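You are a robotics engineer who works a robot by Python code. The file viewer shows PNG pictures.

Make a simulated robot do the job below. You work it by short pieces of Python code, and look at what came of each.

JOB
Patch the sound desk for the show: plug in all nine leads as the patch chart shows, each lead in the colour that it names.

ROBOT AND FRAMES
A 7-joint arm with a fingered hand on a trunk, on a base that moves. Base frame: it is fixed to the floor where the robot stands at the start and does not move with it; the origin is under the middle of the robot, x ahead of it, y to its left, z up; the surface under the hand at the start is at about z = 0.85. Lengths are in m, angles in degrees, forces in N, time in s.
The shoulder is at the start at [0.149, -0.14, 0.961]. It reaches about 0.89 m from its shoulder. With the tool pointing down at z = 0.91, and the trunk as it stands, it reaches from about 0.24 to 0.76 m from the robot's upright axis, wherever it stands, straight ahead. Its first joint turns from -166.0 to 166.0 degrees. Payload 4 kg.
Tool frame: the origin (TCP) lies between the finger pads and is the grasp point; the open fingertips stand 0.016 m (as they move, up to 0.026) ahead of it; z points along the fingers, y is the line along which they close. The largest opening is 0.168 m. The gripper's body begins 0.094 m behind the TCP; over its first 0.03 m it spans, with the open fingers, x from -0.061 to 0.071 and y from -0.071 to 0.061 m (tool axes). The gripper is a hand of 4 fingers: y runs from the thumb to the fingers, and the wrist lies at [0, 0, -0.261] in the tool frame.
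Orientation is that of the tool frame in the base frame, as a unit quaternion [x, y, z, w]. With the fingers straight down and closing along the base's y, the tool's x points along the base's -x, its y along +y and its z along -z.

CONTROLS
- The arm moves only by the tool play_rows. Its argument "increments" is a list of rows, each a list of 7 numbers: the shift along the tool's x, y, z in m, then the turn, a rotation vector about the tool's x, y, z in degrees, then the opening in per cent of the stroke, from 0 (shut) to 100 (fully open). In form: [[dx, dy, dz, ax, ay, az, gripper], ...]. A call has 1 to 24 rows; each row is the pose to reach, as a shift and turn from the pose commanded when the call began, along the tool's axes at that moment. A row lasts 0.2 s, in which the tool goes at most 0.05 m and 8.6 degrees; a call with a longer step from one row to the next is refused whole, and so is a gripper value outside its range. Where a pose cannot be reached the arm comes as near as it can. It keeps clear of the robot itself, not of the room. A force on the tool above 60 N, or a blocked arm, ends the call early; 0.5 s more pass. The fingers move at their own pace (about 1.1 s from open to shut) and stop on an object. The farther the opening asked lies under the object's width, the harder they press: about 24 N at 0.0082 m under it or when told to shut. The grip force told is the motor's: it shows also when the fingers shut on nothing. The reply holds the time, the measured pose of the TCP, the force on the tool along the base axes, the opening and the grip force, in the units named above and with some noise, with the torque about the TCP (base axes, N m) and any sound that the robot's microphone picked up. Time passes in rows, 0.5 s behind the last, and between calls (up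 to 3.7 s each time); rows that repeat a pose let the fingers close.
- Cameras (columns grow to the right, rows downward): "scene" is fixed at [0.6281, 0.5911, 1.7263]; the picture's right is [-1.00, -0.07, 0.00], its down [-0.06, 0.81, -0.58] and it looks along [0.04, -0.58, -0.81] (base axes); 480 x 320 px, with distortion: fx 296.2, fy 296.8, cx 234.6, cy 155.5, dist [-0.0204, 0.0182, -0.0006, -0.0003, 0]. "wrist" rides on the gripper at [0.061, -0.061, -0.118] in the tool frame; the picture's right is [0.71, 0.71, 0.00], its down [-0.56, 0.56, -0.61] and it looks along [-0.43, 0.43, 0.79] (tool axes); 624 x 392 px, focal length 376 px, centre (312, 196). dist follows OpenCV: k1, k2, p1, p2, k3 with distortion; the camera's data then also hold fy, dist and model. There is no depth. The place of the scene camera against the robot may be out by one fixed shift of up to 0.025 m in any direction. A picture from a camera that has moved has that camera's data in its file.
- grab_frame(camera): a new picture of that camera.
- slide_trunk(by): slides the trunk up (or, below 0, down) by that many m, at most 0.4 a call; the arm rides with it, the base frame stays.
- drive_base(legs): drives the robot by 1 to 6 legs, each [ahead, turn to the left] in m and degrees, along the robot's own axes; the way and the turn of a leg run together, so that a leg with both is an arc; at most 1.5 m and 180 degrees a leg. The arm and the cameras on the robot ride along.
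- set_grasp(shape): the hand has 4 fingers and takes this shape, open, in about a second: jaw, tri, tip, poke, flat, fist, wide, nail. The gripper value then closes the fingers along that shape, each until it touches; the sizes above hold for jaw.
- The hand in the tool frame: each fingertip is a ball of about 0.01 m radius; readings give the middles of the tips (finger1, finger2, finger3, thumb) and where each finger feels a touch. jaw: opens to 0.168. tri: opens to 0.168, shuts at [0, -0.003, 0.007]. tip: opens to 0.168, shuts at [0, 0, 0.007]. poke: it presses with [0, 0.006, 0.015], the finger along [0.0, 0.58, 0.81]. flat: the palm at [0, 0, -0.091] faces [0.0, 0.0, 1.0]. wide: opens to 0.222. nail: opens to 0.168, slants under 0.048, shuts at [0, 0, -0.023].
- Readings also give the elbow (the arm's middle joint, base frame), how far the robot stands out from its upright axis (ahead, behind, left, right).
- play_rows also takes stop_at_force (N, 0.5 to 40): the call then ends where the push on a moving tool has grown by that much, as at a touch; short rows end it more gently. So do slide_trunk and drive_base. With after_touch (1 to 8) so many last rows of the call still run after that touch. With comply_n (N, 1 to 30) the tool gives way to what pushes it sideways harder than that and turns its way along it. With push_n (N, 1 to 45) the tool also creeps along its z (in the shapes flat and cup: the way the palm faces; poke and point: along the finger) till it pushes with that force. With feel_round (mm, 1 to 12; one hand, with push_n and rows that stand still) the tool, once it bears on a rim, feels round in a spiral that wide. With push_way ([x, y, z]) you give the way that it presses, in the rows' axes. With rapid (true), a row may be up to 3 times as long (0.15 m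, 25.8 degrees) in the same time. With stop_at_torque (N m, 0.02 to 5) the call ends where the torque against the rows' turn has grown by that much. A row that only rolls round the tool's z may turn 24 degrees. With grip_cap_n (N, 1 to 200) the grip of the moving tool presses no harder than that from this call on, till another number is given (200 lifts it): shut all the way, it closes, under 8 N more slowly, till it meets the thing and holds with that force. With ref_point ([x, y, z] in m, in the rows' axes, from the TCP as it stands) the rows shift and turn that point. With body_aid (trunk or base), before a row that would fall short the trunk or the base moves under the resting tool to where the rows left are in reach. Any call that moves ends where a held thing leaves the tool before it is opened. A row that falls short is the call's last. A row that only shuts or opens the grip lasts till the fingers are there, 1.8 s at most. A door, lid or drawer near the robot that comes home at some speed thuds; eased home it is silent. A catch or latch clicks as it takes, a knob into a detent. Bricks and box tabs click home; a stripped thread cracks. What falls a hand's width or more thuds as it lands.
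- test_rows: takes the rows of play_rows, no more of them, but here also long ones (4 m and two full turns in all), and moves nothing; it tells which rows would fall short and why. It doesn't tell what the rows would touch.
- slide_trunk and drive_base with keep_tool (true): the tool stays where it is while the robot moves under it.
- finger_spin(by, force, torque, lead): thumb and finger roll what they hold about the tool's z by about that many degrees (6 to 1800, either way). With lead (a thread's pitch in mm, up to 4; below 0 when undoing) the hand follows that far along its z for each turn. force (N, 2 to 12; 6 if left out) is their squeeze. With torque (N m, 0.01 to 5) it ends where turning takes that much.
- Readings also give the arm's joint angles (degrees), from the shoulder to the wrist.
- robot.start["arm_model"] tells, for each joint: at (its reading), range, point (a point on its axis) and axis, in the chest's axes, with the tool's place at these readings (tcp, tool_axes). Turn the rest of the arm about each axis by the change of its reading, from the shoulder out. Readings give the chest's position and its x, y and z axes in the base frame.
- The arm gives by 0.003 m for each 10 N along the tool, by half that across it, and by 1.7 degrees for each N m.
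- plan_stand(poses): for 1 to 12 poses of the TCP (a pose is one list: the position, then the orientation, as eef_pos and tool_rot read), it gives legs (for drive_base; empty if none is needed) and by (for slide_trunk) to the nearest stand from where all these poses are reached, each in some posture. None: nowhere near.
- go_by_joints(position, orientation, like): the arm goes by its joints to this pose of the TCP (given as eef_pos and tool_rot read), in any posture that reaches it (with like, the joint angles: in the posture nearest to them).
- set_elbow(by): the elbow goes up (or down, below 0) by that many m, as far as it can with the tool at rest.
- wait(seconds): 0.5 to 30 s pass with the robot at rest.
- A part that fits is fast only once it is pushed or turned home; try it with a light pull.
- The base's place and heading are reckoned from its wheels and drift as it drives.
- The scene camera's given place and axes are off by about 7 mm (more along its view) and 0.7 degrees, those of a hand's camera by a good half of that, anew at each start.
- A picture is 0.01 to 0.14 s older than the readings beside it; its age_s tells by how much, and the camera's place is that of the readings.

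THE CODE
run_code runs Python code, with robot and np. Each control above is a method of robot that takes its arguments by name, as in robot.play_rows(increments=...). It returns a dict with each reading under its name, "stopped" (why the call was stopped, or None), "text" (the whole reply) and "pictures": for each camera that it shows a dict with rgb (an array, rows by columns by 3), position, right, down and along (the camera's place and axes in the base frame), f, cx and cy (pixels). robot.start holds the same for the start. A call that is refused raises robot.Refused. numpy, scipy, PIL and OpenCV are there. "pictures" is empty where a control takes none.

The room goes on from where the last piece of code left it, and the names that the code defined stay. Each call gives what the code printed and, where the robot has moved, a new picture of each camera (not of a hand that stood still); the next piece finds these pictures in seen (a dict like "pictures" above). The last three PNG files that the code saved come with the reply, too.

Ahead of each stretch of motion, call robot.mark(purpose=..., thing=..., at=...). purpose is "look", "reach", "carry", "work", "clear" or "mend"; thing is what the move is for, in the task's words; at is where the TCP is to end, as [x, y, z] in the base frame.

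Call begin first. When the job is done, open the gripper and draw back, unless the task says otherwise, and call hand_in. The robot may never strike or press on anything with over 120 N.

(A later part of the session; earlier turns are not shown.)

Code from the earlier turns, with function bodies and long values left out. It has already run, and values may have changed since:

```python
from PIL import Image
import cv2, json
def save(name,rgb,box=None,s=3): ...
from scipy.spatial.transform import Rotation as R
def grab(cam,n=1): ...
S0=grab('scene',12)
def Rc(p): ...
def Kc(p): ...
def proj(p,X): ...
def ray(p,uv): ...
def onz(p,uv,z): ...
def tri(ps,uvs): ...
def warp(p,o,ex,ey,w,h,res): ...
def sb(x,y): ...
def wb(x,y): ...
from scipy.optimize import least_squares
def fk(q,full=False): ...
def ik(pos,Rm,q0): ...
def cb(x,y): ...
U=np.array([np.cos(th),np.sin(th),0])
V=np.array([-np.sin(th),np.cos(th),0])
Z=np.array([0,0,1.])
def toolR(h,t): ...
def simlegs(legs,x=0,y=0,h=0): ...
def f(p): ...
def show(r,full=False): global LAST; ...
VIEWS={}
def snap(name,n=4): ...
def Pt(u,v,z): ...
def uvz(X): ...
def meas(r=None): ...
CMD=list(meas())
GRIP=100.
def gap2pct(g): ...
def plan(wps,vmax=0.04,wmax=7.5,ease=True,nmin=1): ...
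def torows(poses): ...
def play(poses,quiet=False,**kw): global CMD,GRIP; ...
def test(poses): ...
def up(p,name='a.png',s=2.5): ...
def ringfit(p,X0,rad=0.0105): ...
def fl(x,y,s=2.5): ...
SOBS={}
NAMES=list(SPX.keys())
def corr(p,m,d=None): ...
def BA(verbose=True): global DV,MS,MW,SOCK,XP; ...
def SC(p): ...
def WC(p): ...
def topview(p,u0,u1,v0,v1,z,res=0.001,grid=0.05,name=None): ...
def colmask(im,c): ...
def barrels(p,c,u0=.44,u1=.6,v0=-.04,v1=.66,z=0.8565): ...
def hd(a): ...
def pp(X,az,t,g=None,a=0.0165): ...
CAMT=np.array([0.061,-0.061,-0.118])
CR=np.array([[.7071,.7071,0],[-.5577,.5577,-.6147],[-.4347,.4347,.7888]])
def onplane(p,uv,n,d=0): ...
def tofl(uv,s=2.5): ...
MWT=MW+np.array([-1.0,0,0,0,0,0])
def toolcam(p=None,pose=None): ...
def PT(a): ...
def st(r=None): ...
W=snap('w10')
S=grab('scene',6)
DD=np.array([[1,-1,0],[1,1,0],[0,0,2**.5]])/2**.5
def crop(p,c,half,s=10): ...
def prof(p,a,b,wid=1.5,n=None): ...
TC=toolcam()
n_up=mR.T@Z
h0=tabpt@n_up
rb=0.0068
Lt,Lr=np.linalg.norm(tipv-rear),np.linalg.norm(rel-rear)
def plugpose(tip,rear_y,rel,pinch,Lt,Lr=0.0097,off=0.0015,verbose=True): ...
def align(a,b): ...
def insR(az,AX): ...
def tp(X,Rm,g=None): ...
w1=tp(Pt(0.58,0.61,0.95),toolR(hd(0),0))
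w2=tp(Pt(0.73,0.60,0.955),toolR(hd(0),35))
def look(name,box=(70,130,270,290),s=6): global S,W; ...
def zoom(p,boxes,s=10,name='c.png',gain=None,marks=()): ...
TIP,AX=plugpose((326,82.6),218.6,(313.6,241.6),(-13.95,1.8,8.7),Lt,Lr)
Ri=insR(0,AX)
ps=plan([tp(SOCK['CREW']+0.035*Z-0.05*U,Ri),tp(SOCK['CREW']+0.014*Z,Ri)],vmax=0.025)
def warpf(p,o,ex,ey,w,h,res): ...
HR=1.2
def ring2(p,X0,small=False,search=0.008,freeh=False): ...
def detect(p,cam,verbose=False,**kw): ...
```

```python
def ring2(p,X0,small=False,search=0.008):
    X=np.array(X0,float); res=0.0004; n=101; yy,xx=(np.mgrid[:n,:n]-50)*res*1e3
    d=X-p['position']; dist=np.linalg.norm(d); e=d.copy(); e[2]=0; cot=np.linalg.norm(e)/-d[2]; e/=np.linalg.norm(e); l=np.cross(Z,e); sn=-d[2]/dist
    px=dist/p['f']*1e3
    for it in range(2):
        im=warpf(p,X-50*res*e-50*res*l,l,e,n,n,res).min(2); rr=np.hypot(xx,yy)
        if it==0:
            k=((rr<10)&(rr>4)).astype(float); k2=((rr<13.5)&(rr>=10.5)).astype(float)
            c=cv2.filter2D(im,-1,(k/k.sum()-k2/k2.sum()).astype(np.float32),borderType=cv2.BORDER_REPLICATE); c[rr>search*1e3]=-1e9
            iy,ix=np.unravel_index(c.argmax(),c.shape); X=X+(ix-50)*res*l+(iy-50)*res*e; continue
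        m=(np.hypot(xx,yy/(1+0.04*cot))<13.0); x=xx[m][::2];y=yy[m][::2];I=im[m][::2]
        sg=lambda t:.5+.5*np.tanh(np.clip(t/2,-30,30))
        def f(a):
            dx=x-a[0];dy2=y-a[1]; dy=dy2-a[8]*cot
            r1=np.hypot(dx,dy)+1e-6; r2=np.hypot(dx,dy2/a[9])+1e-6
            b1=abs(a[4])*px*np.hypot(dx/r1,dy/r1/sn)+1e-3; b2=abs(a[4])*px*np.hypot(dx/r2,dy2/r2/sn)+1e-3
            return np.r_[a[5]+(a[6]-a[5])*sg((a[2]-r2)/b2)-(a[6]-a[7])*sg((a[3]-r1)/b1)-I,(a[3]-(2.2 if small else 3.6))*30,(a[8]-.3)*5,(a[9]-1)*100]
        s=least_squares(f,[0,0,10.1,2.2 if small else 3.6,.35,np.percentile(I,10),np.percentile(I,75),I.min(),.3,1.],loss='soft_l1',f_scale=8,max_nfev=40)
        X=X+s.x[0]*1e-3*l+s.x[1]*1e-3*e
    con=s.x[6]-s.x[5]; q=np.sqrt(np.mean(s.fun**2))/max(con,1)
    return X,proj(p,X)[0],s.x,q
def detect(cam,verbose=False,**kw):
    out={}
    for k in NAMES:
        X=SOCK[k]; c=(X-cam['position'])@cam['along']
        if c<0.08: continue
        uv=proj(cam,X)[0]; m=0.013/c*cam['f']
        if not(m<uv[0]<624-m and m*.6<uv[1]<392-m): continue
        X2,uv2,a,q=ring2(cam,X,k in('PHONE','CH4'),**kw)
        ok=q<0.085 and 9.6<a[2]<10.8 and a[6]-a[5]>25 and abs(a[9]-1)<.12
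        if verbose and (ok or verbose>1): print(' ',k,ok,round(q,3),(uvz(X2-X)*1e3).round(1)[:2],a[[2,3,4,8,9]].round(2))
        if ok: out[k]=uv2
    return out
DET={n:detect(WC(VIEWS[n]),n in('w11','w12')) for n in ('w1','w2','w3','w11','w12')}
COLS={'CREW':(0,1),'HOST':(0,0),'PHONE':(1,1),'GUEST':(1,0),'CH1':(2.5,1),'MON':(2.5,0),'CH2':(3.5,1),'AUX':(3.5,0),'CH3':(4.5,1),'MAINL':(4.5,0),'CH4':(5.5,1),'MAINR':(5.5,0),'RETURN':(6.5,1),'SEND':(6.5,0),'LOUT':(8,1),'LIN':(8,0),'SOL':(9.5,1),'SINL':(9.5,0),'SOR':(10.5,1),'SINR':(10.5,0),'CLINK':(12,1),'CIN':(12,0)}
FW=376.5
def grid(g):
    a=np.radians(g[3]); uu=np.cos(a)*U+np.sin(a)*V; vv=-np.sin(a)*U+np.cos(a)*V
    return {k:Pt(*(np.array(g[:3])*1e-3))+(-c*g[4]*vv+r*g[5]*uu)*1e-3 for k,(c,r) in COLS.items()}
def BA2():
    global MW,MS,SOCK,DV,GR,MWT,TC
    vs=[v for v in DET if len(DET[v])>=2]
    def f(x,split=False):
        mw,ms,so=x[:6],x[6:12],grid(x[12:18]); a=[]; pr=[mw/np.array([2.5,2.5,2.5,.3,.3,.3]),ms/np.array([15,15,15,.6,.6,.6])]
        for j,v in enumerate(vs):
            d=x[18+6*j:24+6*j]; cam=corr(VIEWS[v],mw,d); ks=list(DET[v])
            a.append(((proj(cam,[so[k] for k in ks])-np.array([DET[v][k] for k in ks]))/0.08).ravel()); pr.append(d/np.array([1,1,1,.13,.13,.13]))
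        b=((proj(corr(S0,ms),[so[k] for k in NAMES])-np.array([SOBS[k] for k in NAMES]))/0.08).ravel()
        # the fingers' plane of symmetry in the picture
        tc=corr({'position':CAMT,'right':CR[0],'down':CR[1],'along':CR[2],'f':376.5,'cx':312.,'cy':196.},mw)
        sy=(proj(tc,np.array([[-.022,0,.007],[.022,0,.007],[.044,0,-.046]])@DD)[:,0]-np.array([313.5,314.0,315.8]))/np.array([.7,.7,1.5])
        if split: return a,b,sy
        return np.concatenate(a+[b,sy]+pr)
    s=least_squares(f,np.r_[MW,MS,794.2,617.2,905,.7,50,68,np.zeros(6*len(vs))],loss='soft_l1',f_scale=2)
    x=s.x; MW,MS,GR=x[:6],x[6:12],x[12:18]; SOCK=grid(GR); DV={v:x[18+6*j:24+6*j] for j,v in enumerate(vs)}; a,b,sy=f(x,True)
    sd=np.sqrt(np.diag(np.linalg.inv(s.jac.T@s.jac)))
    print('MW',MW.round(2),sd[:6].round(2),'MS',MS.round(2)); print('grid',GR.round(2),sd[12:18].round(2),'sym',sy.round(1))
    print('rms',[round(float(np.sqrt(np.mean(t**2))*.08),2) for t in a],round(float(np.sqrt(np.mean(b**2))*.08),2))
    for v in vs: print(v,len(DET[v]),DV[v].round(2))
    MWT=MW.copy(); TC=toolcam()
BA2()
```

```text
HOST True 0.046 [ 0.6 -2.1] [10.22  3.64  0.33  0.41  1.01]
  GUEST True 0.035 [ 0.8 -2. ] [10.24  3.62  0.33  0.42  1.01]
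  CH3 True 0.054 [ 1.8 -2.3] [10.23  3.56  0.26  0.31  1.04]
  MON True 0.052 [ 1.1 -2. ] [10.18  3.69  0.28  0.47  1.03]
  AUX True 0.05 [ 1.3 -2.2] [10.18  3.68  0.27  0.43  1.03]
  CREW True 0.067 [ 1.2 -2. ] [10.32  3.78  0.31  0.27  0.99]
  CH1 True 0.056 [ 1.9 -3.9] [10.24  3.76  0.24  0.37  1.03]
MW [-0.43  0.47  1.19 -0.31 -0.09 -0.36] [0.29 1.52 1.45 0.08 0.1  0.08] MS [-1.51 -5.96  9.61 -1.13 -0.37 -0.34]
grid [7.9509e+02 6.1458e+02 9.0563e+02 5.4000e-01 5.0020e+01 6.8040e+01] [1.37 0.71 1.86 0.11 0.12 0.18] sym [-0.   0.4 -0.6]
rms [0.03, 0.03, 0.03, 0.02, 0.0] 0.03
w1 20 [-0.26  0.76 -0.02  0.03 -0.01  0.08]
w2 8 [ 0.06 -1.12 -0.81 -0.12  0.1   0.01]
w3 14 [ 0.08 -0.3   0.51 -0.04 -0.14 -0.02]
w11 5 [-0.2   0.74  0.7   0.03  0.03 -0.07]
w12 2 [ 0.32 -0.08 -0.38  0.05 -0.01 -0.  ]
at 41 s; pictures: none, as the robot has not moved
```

```python
def locate(p,verbose=True):
    det=detect(WC(p)); ks=list(det)
    def f(d):
        pr=d/np.array([1,1,1,.13,.13,.13])
        if not ks: return pr
        return np.r_[((proj(corr(p,MW,d),[SOCK[k] for k in ks])-np.array([det[k] for k in ks]))/0.1).ravel(),pr]
    s=least_squares(f,np.zeros(6),loss='soft_l1',f_scale=2); cam=corr(p,MW,s.x)
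    Rm=R.from_matrix(Rc(cam).T@Rc(TC)).as_matrix(); pos=cam['position']-Rm@TC['position']
    if verbose: print(' seen',ks,'d',s.x.round(2),'res',round(float(np.abs(s.fun[:-6]).max()*.1),2) if ks else None,'true-CMD mm',(uvz(pos-CMD[0])*1e3).round(1),'deg',np.degrees(R.from_matrix(Rm@CMD[1].T).as_rotvec()).round(2))
    return pos,Rm,cam
# plug length again with the new mount
tipv=onplane(TC,[(313,88.6)],n_up,h0+rb)[0]; rear=onplane(TC,[(312.3,222.4)],n_up,h0+rb+0.005)[0]-0.005*n_up; rel=onplane(TC,[(312.3,246.2)],n_up,h0+rb+0.0025)[0]-0.0025*n_up
Lt,Lr=np.linalg.norm(tipv-rear),np.linalg.norm(rel-rear); print(Lt,Lr)
plugpose((320.4,82.6),218.6,(313.3,242.6),(-13.95,1,7.75),Lt,Lr)
TIP,AX=plugpose((327.0,81.3),217.3,(312.4,240.6),(-14.2,1.4,8.3),Lt,Lr)
pos,Rm,cam=locate(W)
print('tip-socket',(uvz(pos+Rm@TIP-SOCK['CREW'])*1e3).round(1),'axis',uvz(Rm@AX))
```

```text
0.06091675754468284 0.009987736661915948
rear [-21.9   0.4   2.6] pitch,yaw [44.9  2.2] sd [0.6 0.1 0.7 0.8 0.2] tip [21.   2.7 45.7] pinch from rear 9.3 res [ 0.  -0.1 -0.  -0.5  0.6  0.5 -0. ]
rear [-22.2   0.5   4. ] pitch,yaw [46.1  4.9] sd [0.6 0.1 0.7 0.8 0.2] tip [21.5  5.7 46.1] pinch from rear 8.8 res [ 0.  -0.1 -0.  -1.   1.1  1.   0.1]
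 seen ['CREW', 'CH1'] d [ 0.31 -0.08 -0.37  0.05 -0.01 -0.  ] res 0.01 true-CMD mm [ 0.8  1.8 -0.1] deg [0.28 0.08 0.09]
tip-socket [-0.5  5.3 13.2] axis [-0.0021  0.0194 -0.9998]
at 41 s; pictures: none, as the robot has not moved
```

```python
def setcorr(pos,Rm):
    global EP,ER
    EP=pos-CMD[0]; ER=Rm@CMD[1].T
def tpc(X,Rm,g=None): return (np.array(X)-Rm@TIP-EP,ER.T@Rm,g)
setcorr(pos,Rm); Ri=insR(0,AX)
play(plan([tpc(SOCK['CREW']+0.004*Z,Ri)],vmax=0.004)); st()
W=snap('w13'); zoom(W,[(290,45,355,135),(285,195,345,260)])
pos,Rm,cam=locate(W); print('tip-socket',(uvz(pos+Rm@TIP-SOCK['CREW'])*1e3).round(1),'axis',uvz(Rm@AX),proj(TC,TIP))
```

```text
t 44.6 stop None pos [1.0156, 0.2465, 0.9571] F [0.0, -0.2, -0.7] gap 0.0186 gf 11.5
 uvz [0.8461 0.6134 0.9571] err mm [ 2.1  1.7 -0.4] deg [0.05 0.11 0.18] q [-39.7, -5.9, 27.8, 107.5, 34.5, 9.0, -18.4] chest 1.0906
  tips(d1,d2,z) [[5.4, 5.6, 0.5], [-13.7, 14.4, 7.9], [-10.0, -9.5, 5.4], [8.8, -8.9, 2.6]] r [7.8, 19.9, 13.8, 12.5]
  touch [None, [-15.6, 7.7, 9.1], [-13.1, -5.0, 6.8], None]
 seen ['CH1'] d [ 0.18  0.06  0.11 -0.   -0.01  0.01] res 0.0 true-CMD mm [ 0.6  2.4 -0.1] deg [ 0.03 -0.07  0.28]
tip-socket [-0.1  0.5  4.1] axis [ 0.004 -0.003 -1.   ] [[327.0078983   81.25679245]]
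at 45 s; pictures: scene, wrist, c.png
```

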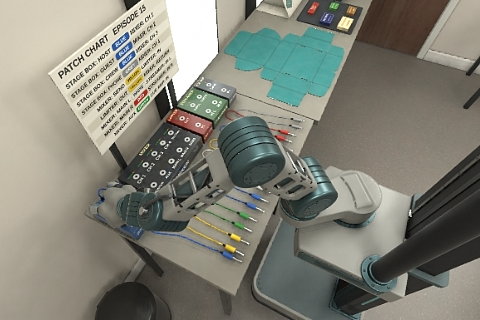

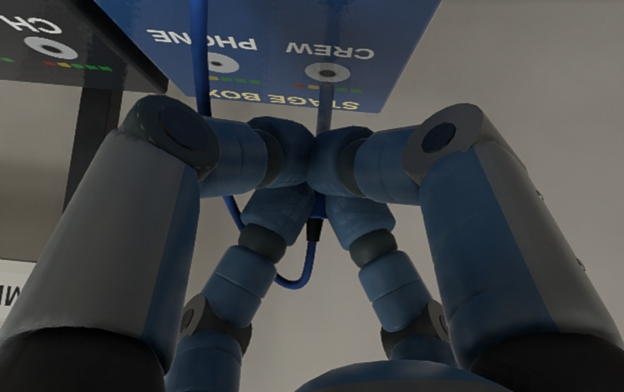

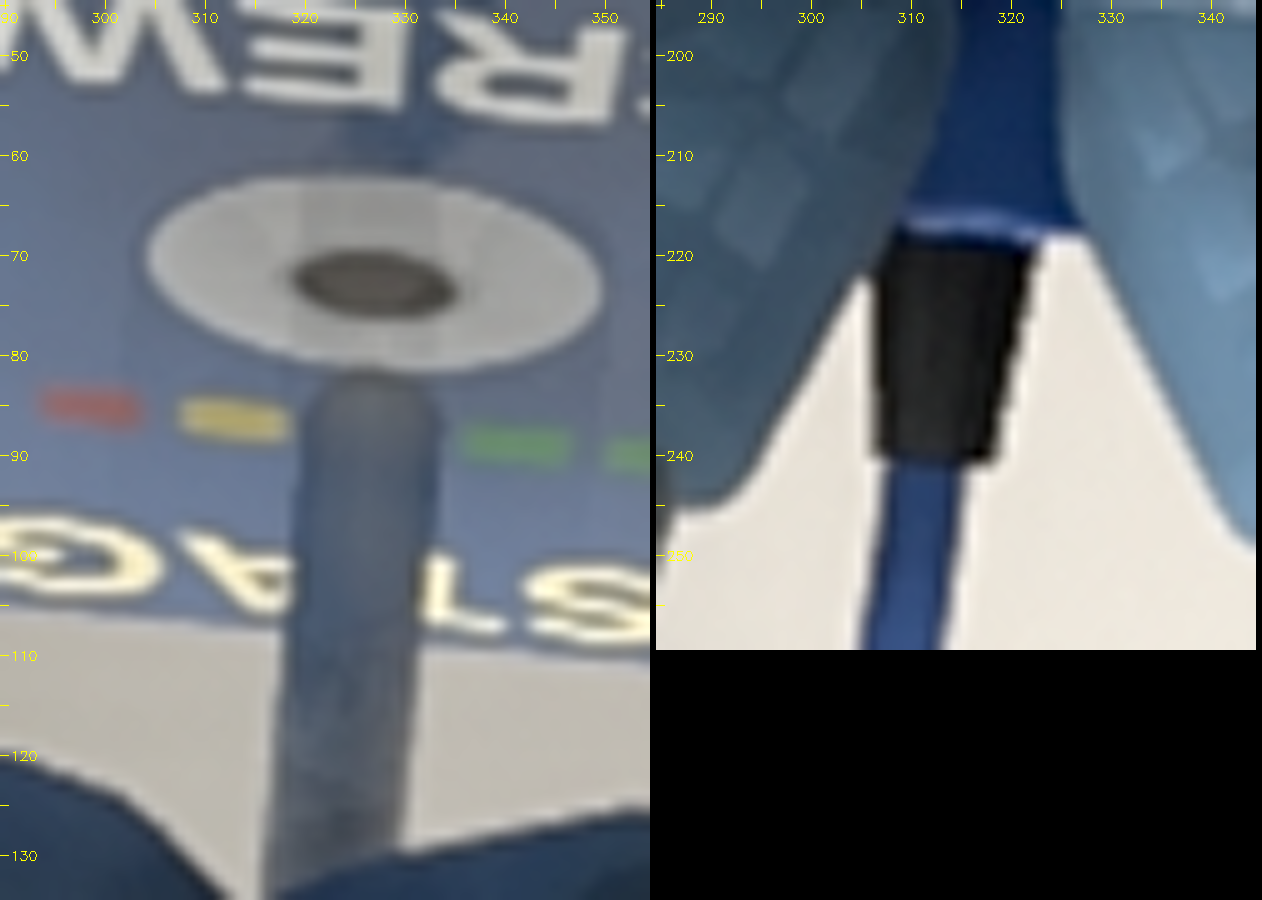

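```python
robot.mark(purpose='work',thing='blue plug into STAGE BOX: CREW',at=(CMD[0]-0.034*Z).round(3).tolist())
p0=CMD[0].copy()-0.0004*V; Z0=CMD[0][2]-0.0041
ps=[(p0-0.004*i*Z,CMD[1],GRIP) for i in range(1,9)]
play(ps,stop_at_force=4); st(); print('depth',round((Z0-LAST['eef_pos'][2])*1e3,1))
W=snap('w14'); zoom(W,[(290,60,355,150),(285,195,345,260)])
```

```text
t 46.6 stop stopped in row 6: the force on the tool changed by as much as was asked; the commanded pose now lies on the row's line, as far along as the tool got pos [1.0137, 0.2448, 0.941] F [-1.0, 0.0, 0.2] gap 0.0186 gf 11.8
stopped in row 6: the force on the tool changed by as much as was asked; the commanded pose now lies on the row's line, as far along as the tool got
 uvz [0.845  0.6111 0.941 ] err mm [0. 0. 0.] deg [0. 0. 0.] q [-39.6, -6.0, 29.9, 108.4, 34.2, 6.5, -16.8] chest 1.0905
  tips(d1,d2,z) [[5.4, 5.6, 0.5], [-12.6, 13.7, 6.9], [-9.2, -9.8, 5.1], [8.8, -8.9, 2.6]] r [7.8, 18.6, 13.4, 12.5]
  touch [None, [-14.6, 7.4, 8.7], [-12.6, -4.5, 9.0], None]
   stopped in row 6 the force on the tool changed by as much as was asked; the commanded pose now lies on the row's line, as far along as the tool got
depth 12.4
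at 47 s; pictures: scene, wrist, c.png
```

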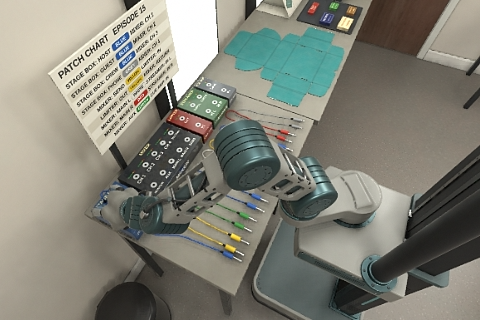

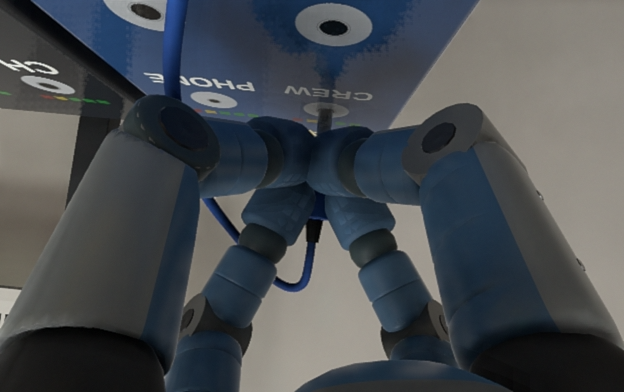

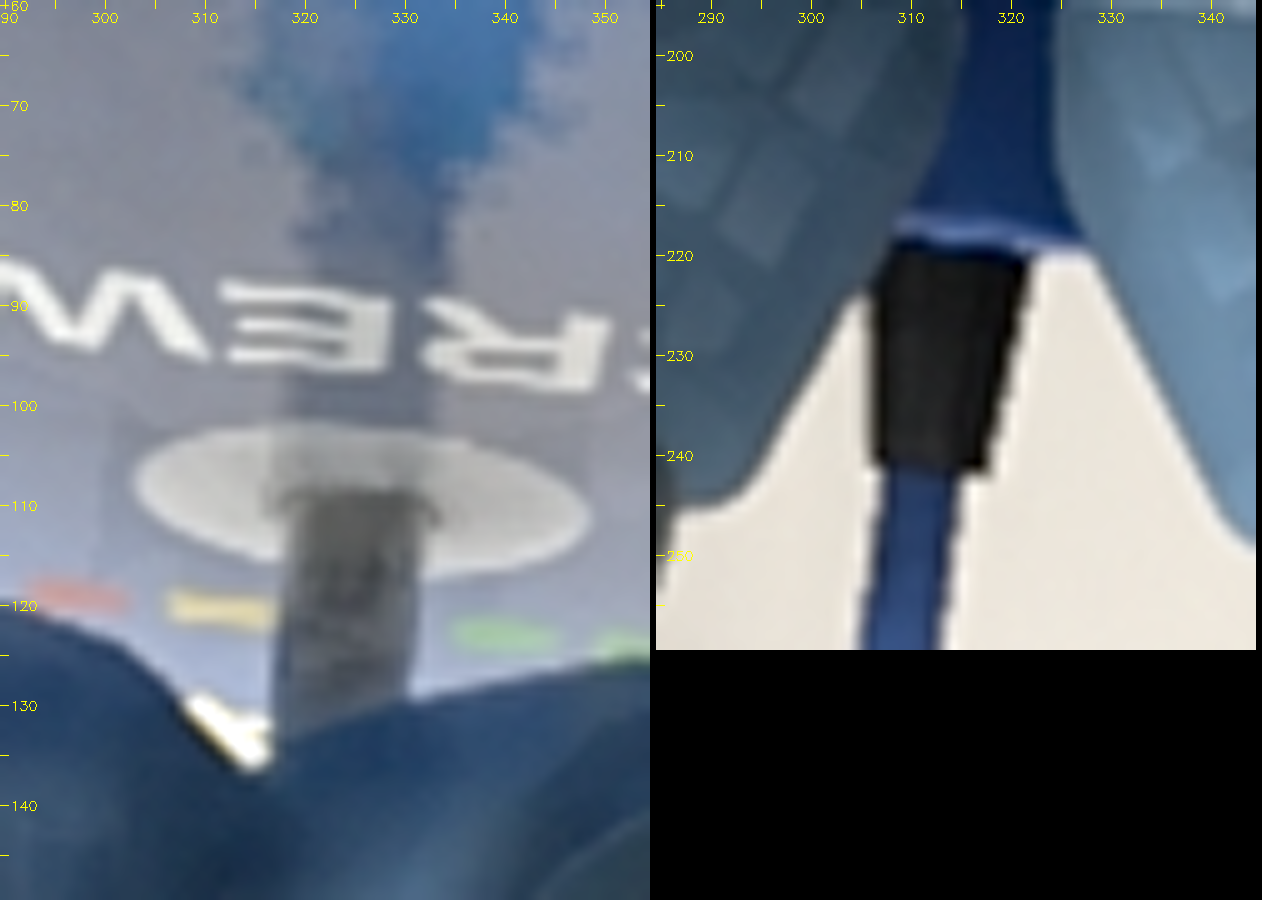

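```python
p0=CMD[0].copy()
ps=[(p0-0.003*i*Z,CMD[1],GRIP) for i in range(1,8)]
play(ps,stop_at_force=14); st(); print('depth',round((Z0-LAST['eef_pos'][2])*1e3,1)); print(LAST['text'][-400:])
W=snap('w15'); up(W); zoom(W,[(280,90,365,170),(285,195,345,260)],s=8)
```

```text
t 50.6 stop None pos [1.0132, 0.2455, 0.9248] F [-1.8, 0.6, 8.4] gap 0.0186 gf 11.5
 uvz [0.8443 0.6116 0.9248] err mm [-0.7  0.5  4.8] deg [-0.14 -0.65  0.04] q [-39.7, -6.1, 32.3, 109.1, 34.4, 3.5, -14.7] chest 1.0908
  tips(d1,d2,z) [[5.4, 5.6, 0.5], [-11.7, 12.2, 6.3], [-9.1, -9.6, 3.9], [8.8, -8.9, 2.6]] r [7.8, 16.9, 13.2, 12.5]
  touch [None, [-16.3, 7.4, 15.8], [-12.6, -4.7, 14.5], None]
depth 28.6
: [-39.7, -6.1, 32.3, 109.1, 34.4, 3.5, -14.7]
elbow: [0.6439, 0.2892, 1.2939]
joints allow a turn about the tool's z of: [200.0, -160.0]
trunk travel left (down, up): [-0.575, 0.015]
robot x, y, heading: [0.2758, 0.1961, -22.4]
stands out: [0.693, 0.255, 0.399, 0.267]
chest position: [0.2733, 0.1975, 1.0908]
chest axes: [[0.9257, -0.3783, 0.0009], [0.3783, 0.9257, 0.0001], [-0.0008, 0.0002, 1.0]]
at 51 s; pictures: scene, wrist, a.png, c.png
```

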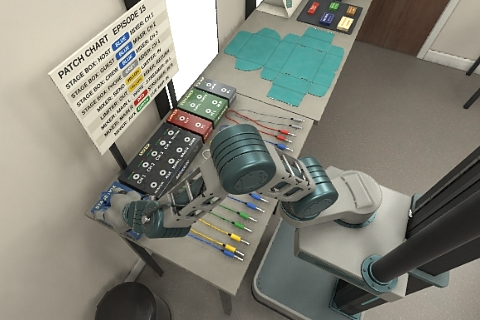

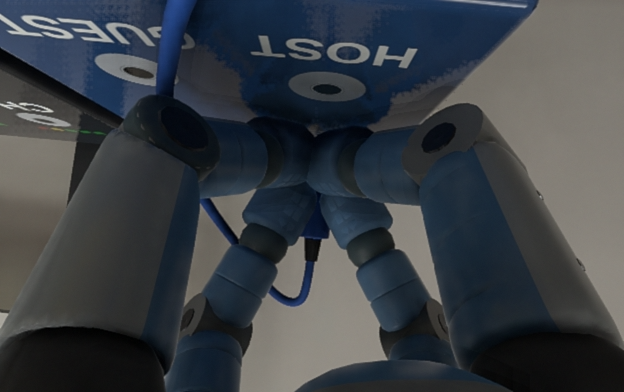

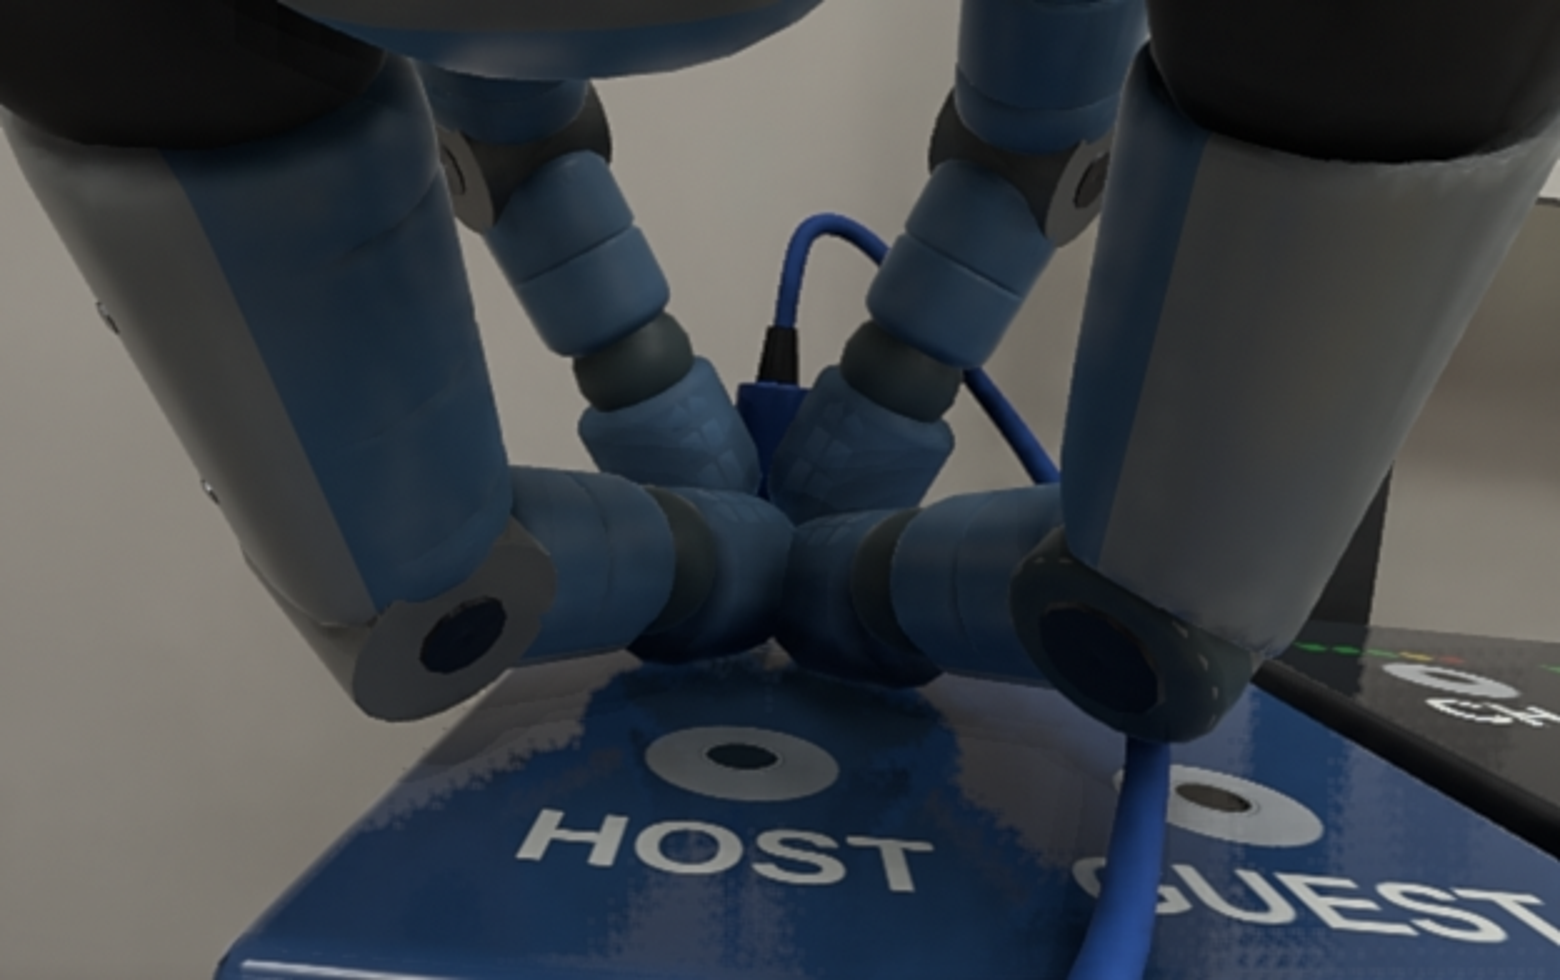

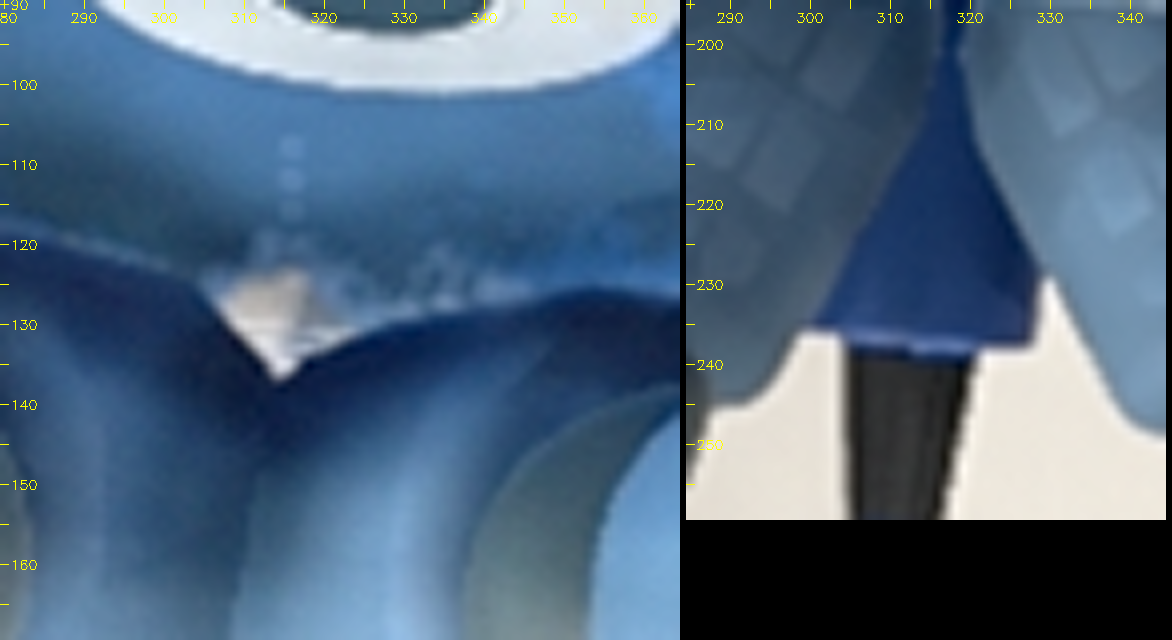

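```python
pos,Rm,cam=locate(W)
def heightof(cam,uv,k,off=0.005):
    """height over the ring of a point of the plug in socket k, seen at uv on its near side"""
    d=SOCK[k]-cam['position']; d[2]=0; d/=np.linalg.norm(d)
    return onplane(cam,[uv],d,SOCK[k]@d-off)[0]-SOCK[k]
hh=heightof(cam,(313,237.6),'CREW'); print(uvz(hh))
def SN(s,n,d2=0): return DD.T@np.array([(s+n)/2**.5,d2,(s-n)/2**.5])*1e-3
EP=np.array(Pt(0.0006,0.002,0)); ER=np.eye(3)
Rp=toolR(hd(0),45); top=SOCK['CREW']+hh[2]*Z
tgt=top-Rp@SN(3,-13.2)-EP; print(uvz(tgt-CMD[0]))
g=gap2pct(0.032)
robot.mark(purpose='work',thing='press blue plug home in STAGE BOX: CREW',at=(tgt-0.01*Z).round(3).tolist())
ps=[(CMD[0]+0.004*Z,CMD[1],g)]*2
c0=list(CMD); CMD=[ps[-1][0],CMD[1]]; GRIP=g; ps+=plan([(tgt,Rp,g)],vmax=0.01); CMD=c0
play(ps); st()
W=snap('w16'); up(W)
```

```text
seen ['HOST', 'CH1'] d [ 0.68 -0.04  1.06 -0.   -0.03  0.02] res 0.0 true-CMD mm [-1.9  2.1  4.5] deg [-0.15 -0.69  0.06]
[-0.005  -0.0002  0.0408]
[0.0043 0.0021 0.0294]
t 52.7 stop None pos [1.0184, 0.2453, 0.949] F [0.5, -0.2, -0.1] gap 0.0301 gf 0.0
 uvz [0.8492 0.6134 0.949 ] err mm [-0.2  0.2 -0.4] deg [-0.15  0.04 -0.35] q [-37.6, -5.6, 27.0, 109.0, 29.3, 7.0, -15.1] chest 1.0902
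  tips(d1,d2,z) [[17.2, 16.2, 6.3], [-16.3, 15.9, 6.4], [-14.8, -15.8, 6.0], [17.4, -17.4, 6.3]] r [23.6, 22.8, 21.7, 24.6]
at 53 s; pictures: scene, wrist, a.png
```

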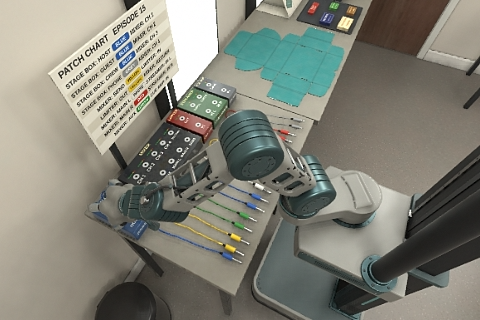

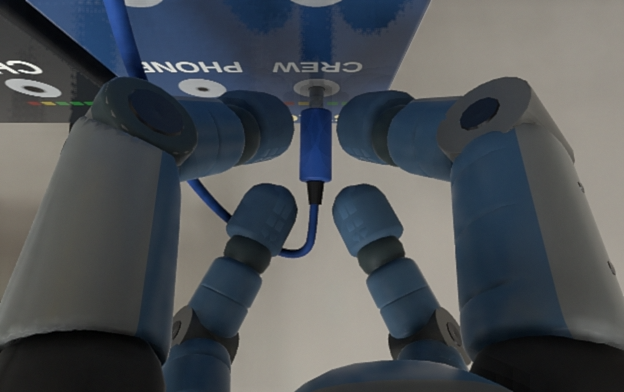

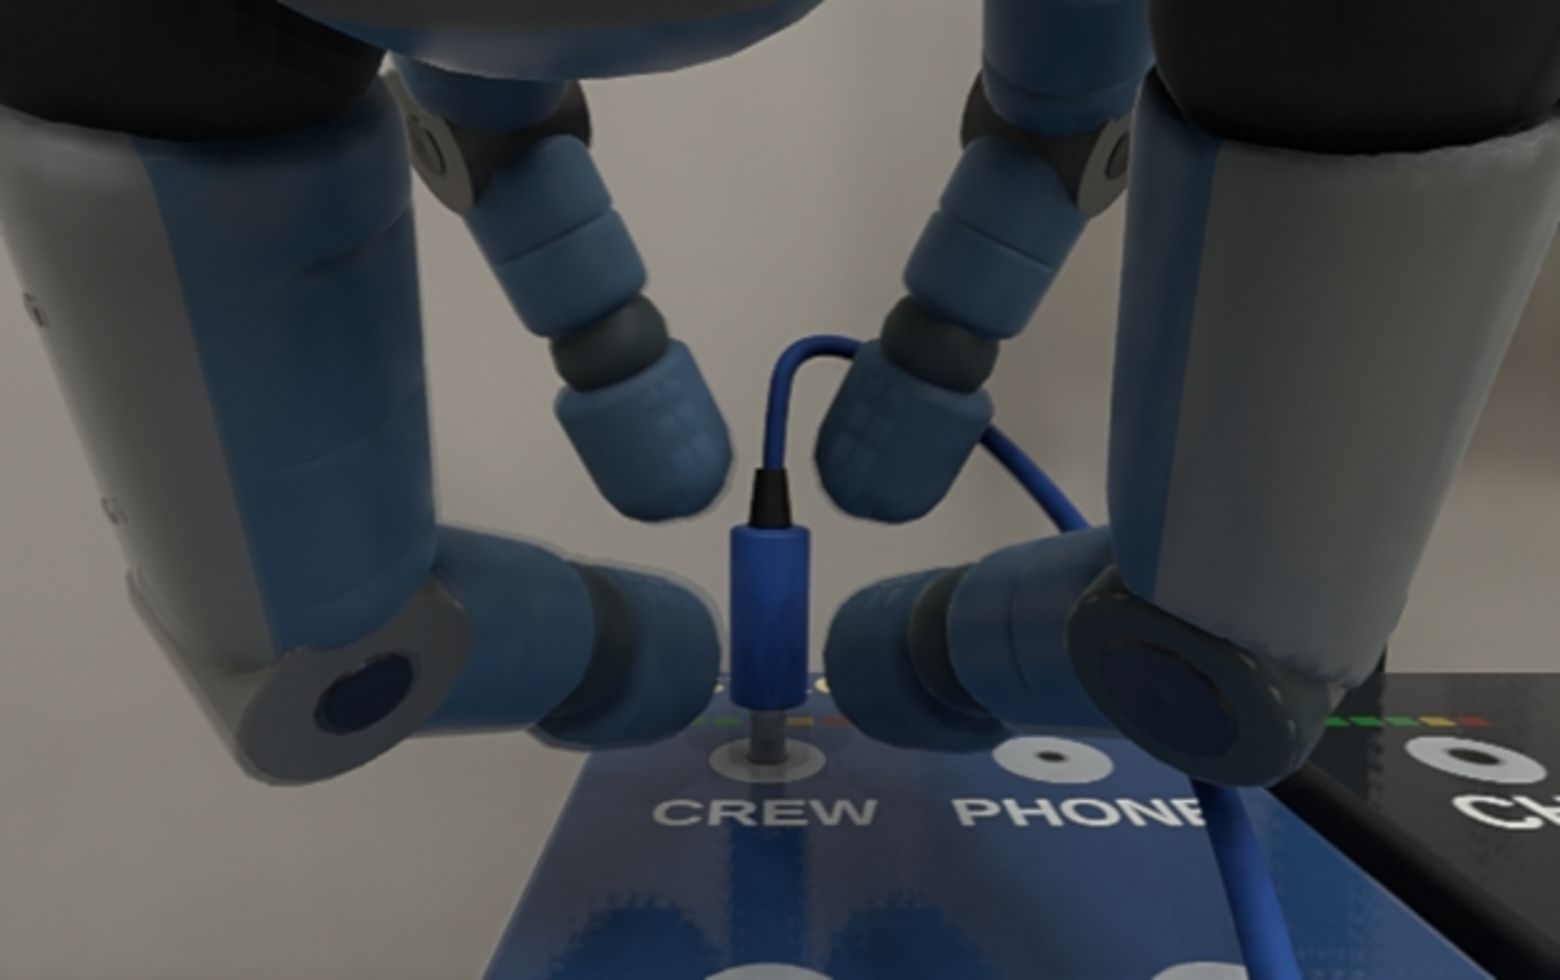

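```python
play([(CMD[0],CMD[1],0)]*2,grip_cap_n=20); st()
W=snap('w17'); up(W)
```

```text
t 53.9 stop None pos [1.0189, 0.2464, 0.9499] F [1.1, 0.5, 1.8] gap 0.009 gf 0.0
 uvz [0.8492 0.6146 0.9499] err mm [-0.1  1.4  0.5] deg [-0.11 -0.03 -0.22] q [-37.6, -5.6, 26.9, 109.0, 29.3, 7.0, -15.1] chest 1.0902
  tips(d1,d2,z) [[10.2, 10.3, 6.9], [-11.6, 11.5, 7.3], [-11.6, -11.0, 7.3], [9.1, -8.7, 7.0]] r [14.5, 16.3, 16.0, 12.6]
  touch [None, [-10.5, 5.3, 11.1], [-10.1, -3.7, 11.0], None]
   mean force [0.13, 0.31, 0.3]
at 54 s; pictures: scene, wrist, a.png
```

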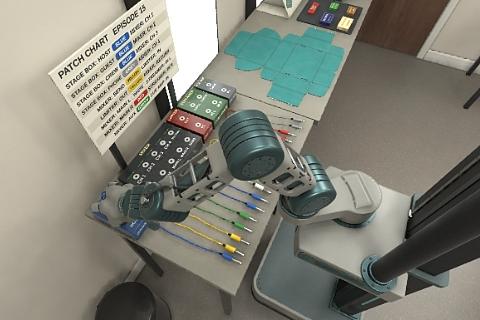

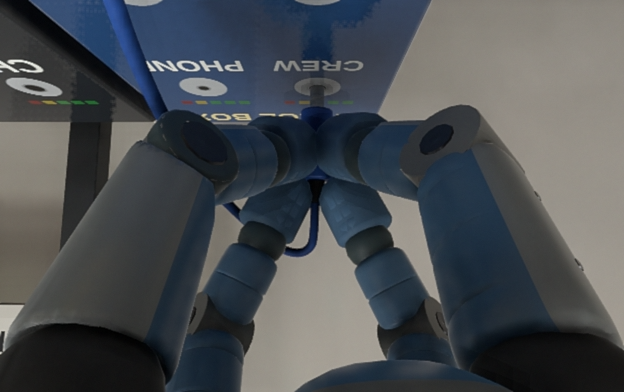

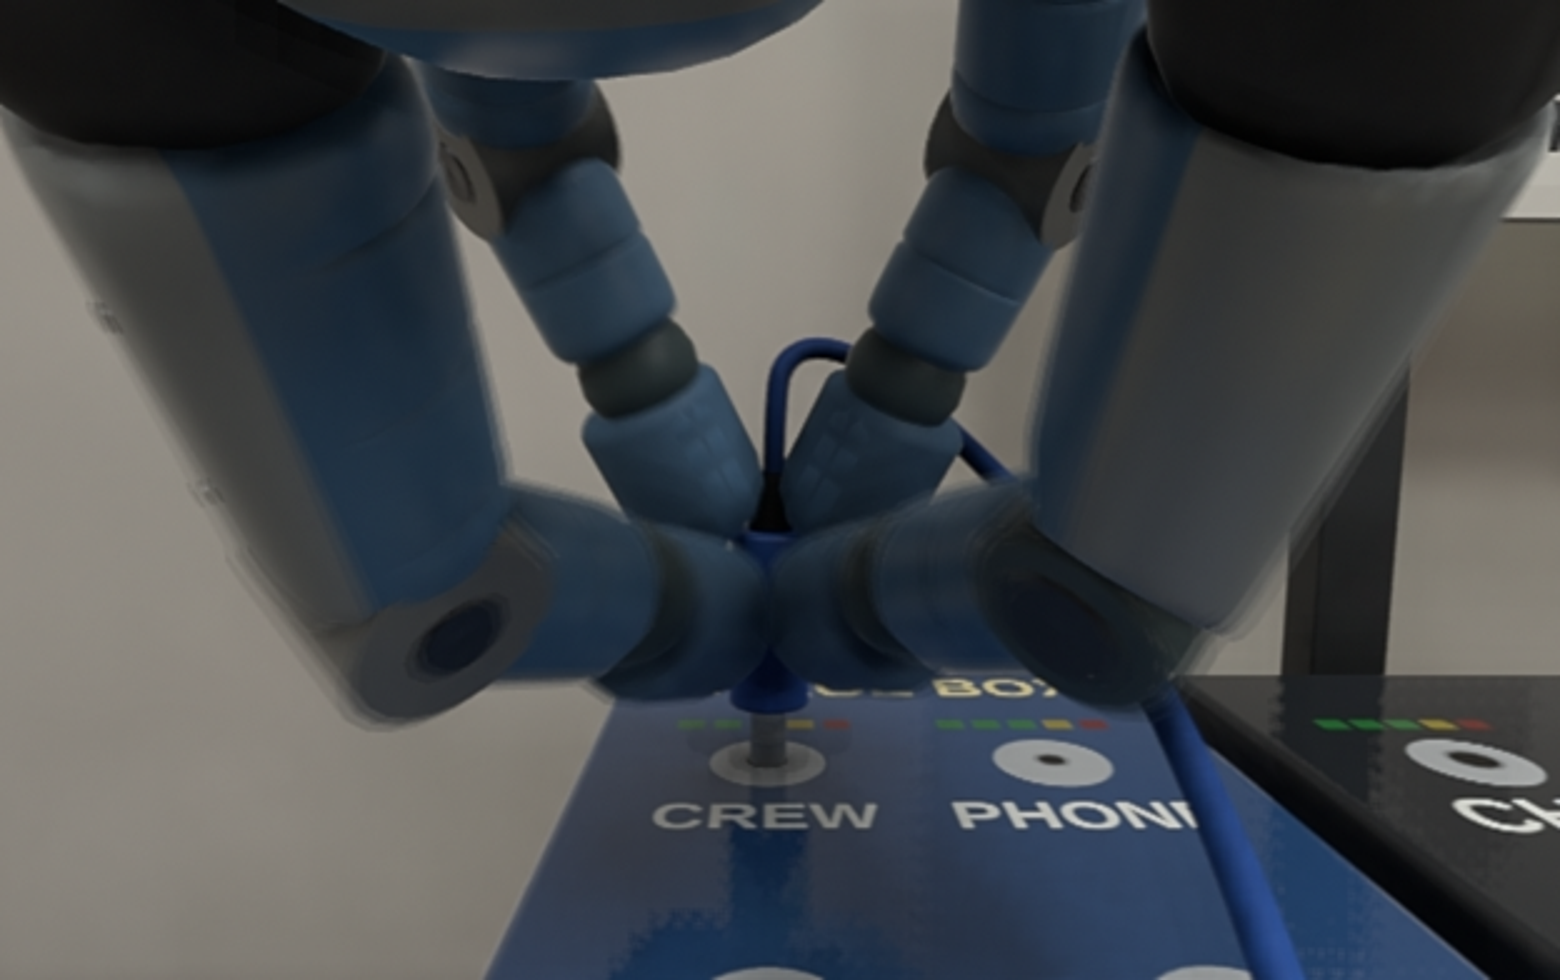

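```python
p0=CMD[0].copy()
ps=[(p0,CMD[1],0)]+[(p0-0.003*i*Z,CMD[1],0) for i in range(1,8)]
play(ps,stop_at_force=22); st(); print('moved',round((p0[2]-LAST['eef_pos'][2])*1e3,1)); print([l for l in LAST['text'].split('\n') if 'sound' in l or 'click' in l or 'heard' in l])
W=snap('w18'); up(W)
```

```text
t 56.1 stop None pos [1.0181, 0.2454, 0.9381] F [-1.2, -1.6, 16.4] gap 0.0025 gf 4.5
 uvz [0.8488 0.6134 0.9381] err mm [-0.5  0.2  9.7] deg [-0.21 -0.84 -0.51] q [-37.8, -5.7, 29.2, 109.6, 29.9, 3.9, -13.3] chest 1.0903
  tips(d1,d2,z) [[8.1, 8.2, 6.5], [-10.6, 10.9, 5.6], [-9.6, -9.2, 5.0], [5.7, -5.7, 6.5]] r [11.5, 15.2, 13.3, 8.0]
  touch [None, [-9.1, 5.0, 8.7], [-7.1, -5.4, 10.9], None]
   heard snap
moved 11.3
['heard: snap']
at 56 s; pictures: scene, wrist, a.png
```

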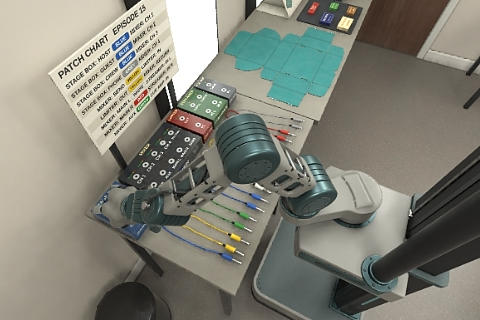

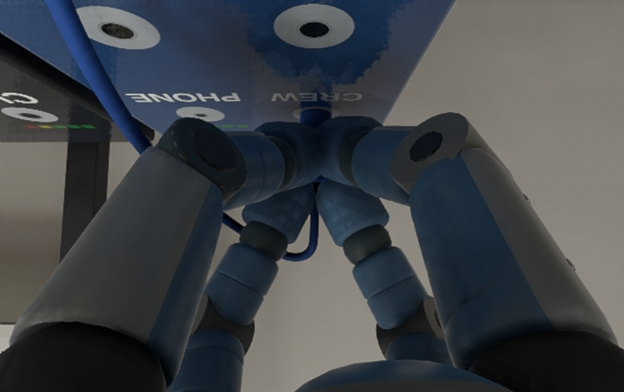

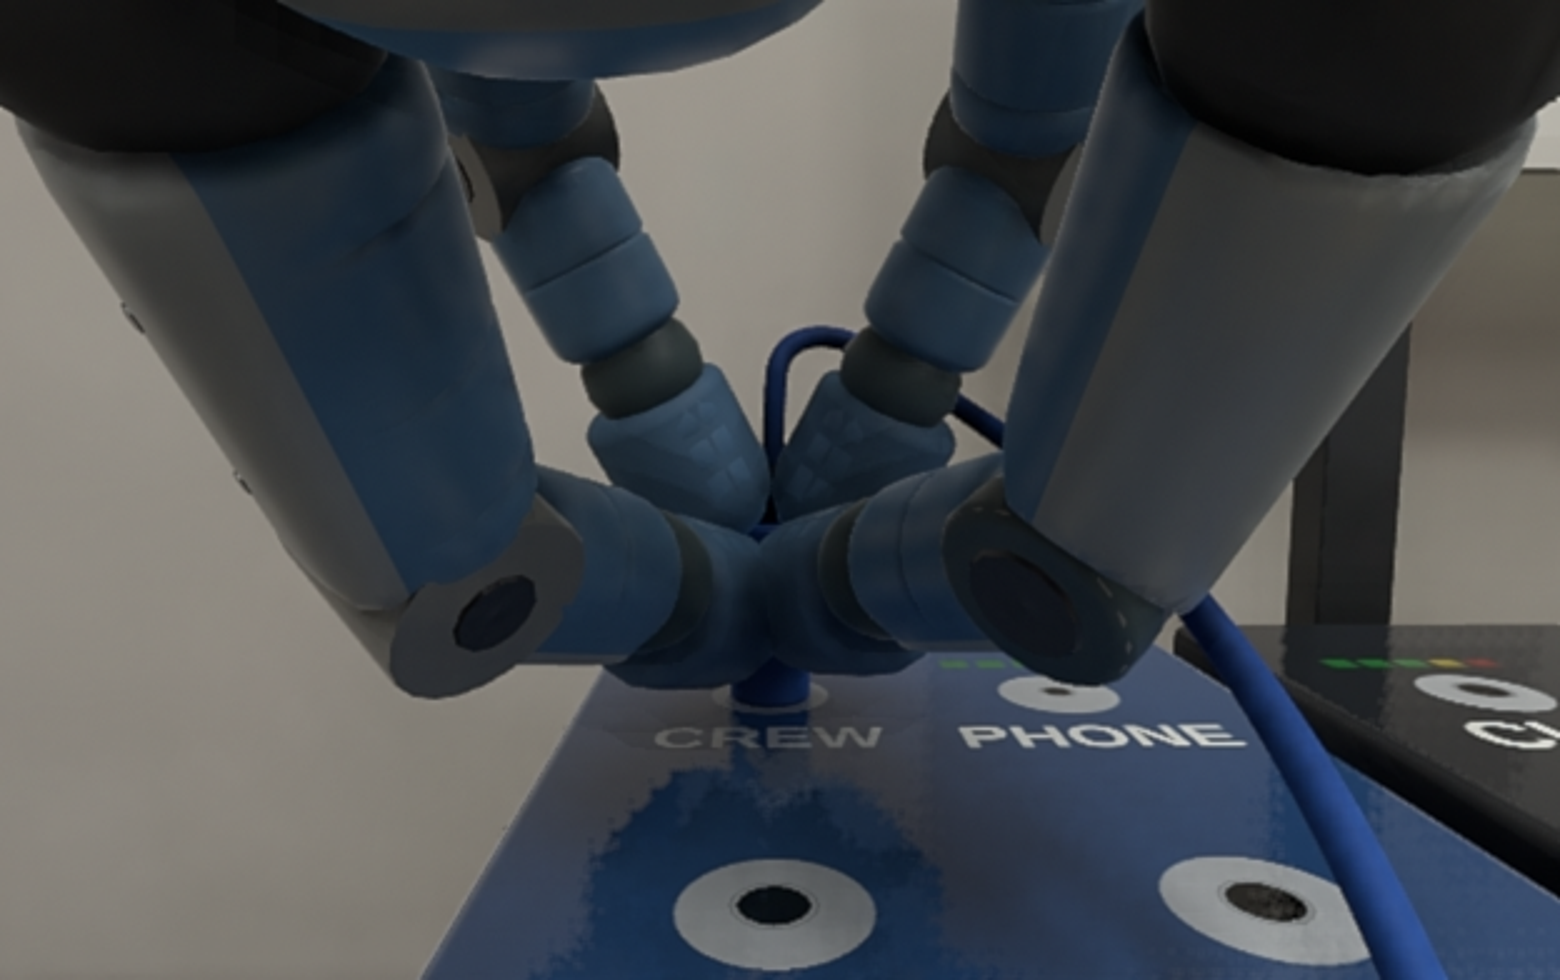

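```python
robot.mark(purpose='work',thing='light pull on the blue plug in STAGE BOX: CREW',at=(CMD[0]+0.012*Z).round(3).tolist())
p0=CMD[0].copy()
play([(p0+0.006*Z,CMD[1],0),(p0+0.0125*Z,CMD[1],0)]); st()
W=snap('w19'); zoom(W,[(270,80,365,200)],s=7)
```

```text
t 57.2 stop stopped in row 2: the held thing left the tool; the commanded pose is now the measured one pos [1.0173, 0.2462, 0.9406] F [-0.6, 0.5, 0.9] gap 0.0002 gf 8.4
stopped in row 2: the held thing left the tool; the commanded pose is now the measured one
 uvz [0.8478 0.6138 0.9406] err mm [0. 0. 0.] deg [0. 0. 0.] q [-37.7, -5.8, 28.0, 109.7, 29.4, 5.6, -14.1] chest 1.0917
  tips(d1,d2,z) [[8.3, 7.6, 8.1], [-7.1, 7.3, 4.6], [-6.9, -6.2, 4.8], [5.7, -5.7, 6.5]] r [11.3, 10.2, 9.3, 8.0]
  touch [None, [-8.7, 5.2, 11.5], [-7.2, -3.8, 11.1], None]
   stopped in row 2 the held thing left the tool; the commanded pose is now the measured one
at 57 s; pictures: scene, wrist, c.png
```

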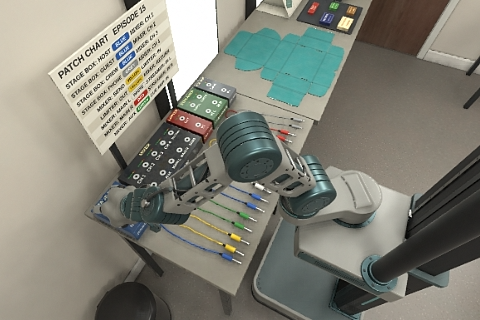

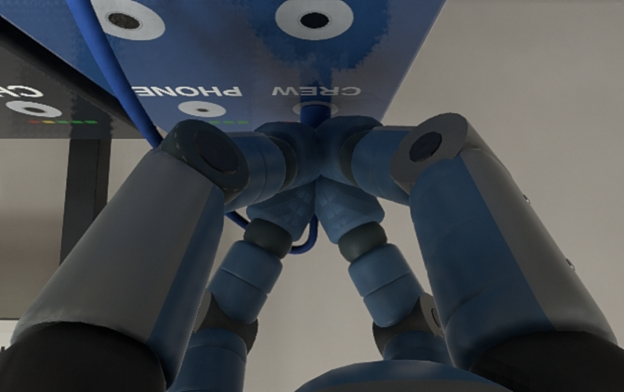

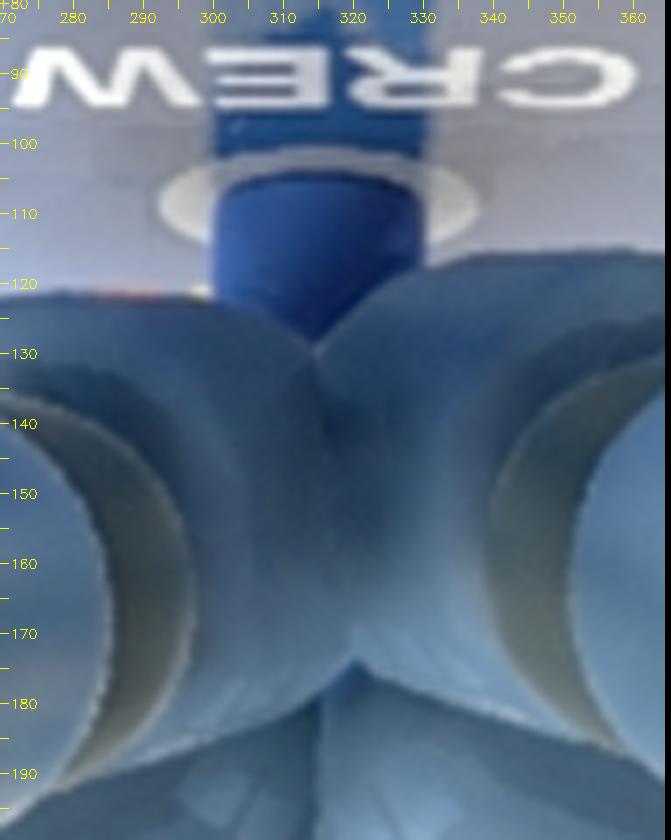

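```python
S=grab('scene',8); print(barrels(SC(S),'blue')); print(barrels(SC(S),'yellow')[:2])
topview(SC(S),.4,.95,.3,.7,.8565,0.0005,name='a.png');
```

```text
[([0.4949, 0.5708], 3.0, [28.5, 12.2]), ([0.5007, 0.3948], -0.6, [27.2, 12.6]), ([0.5002, 0.3591], -0.4, [27.1, 13.1])]
[([0.4986, 0.5451], 1.1, [31.5, 16.6]), ([0.4993, 0.5092], 0.2, [31.2, 16.5])]
at 57 s; pictures: a.png
```

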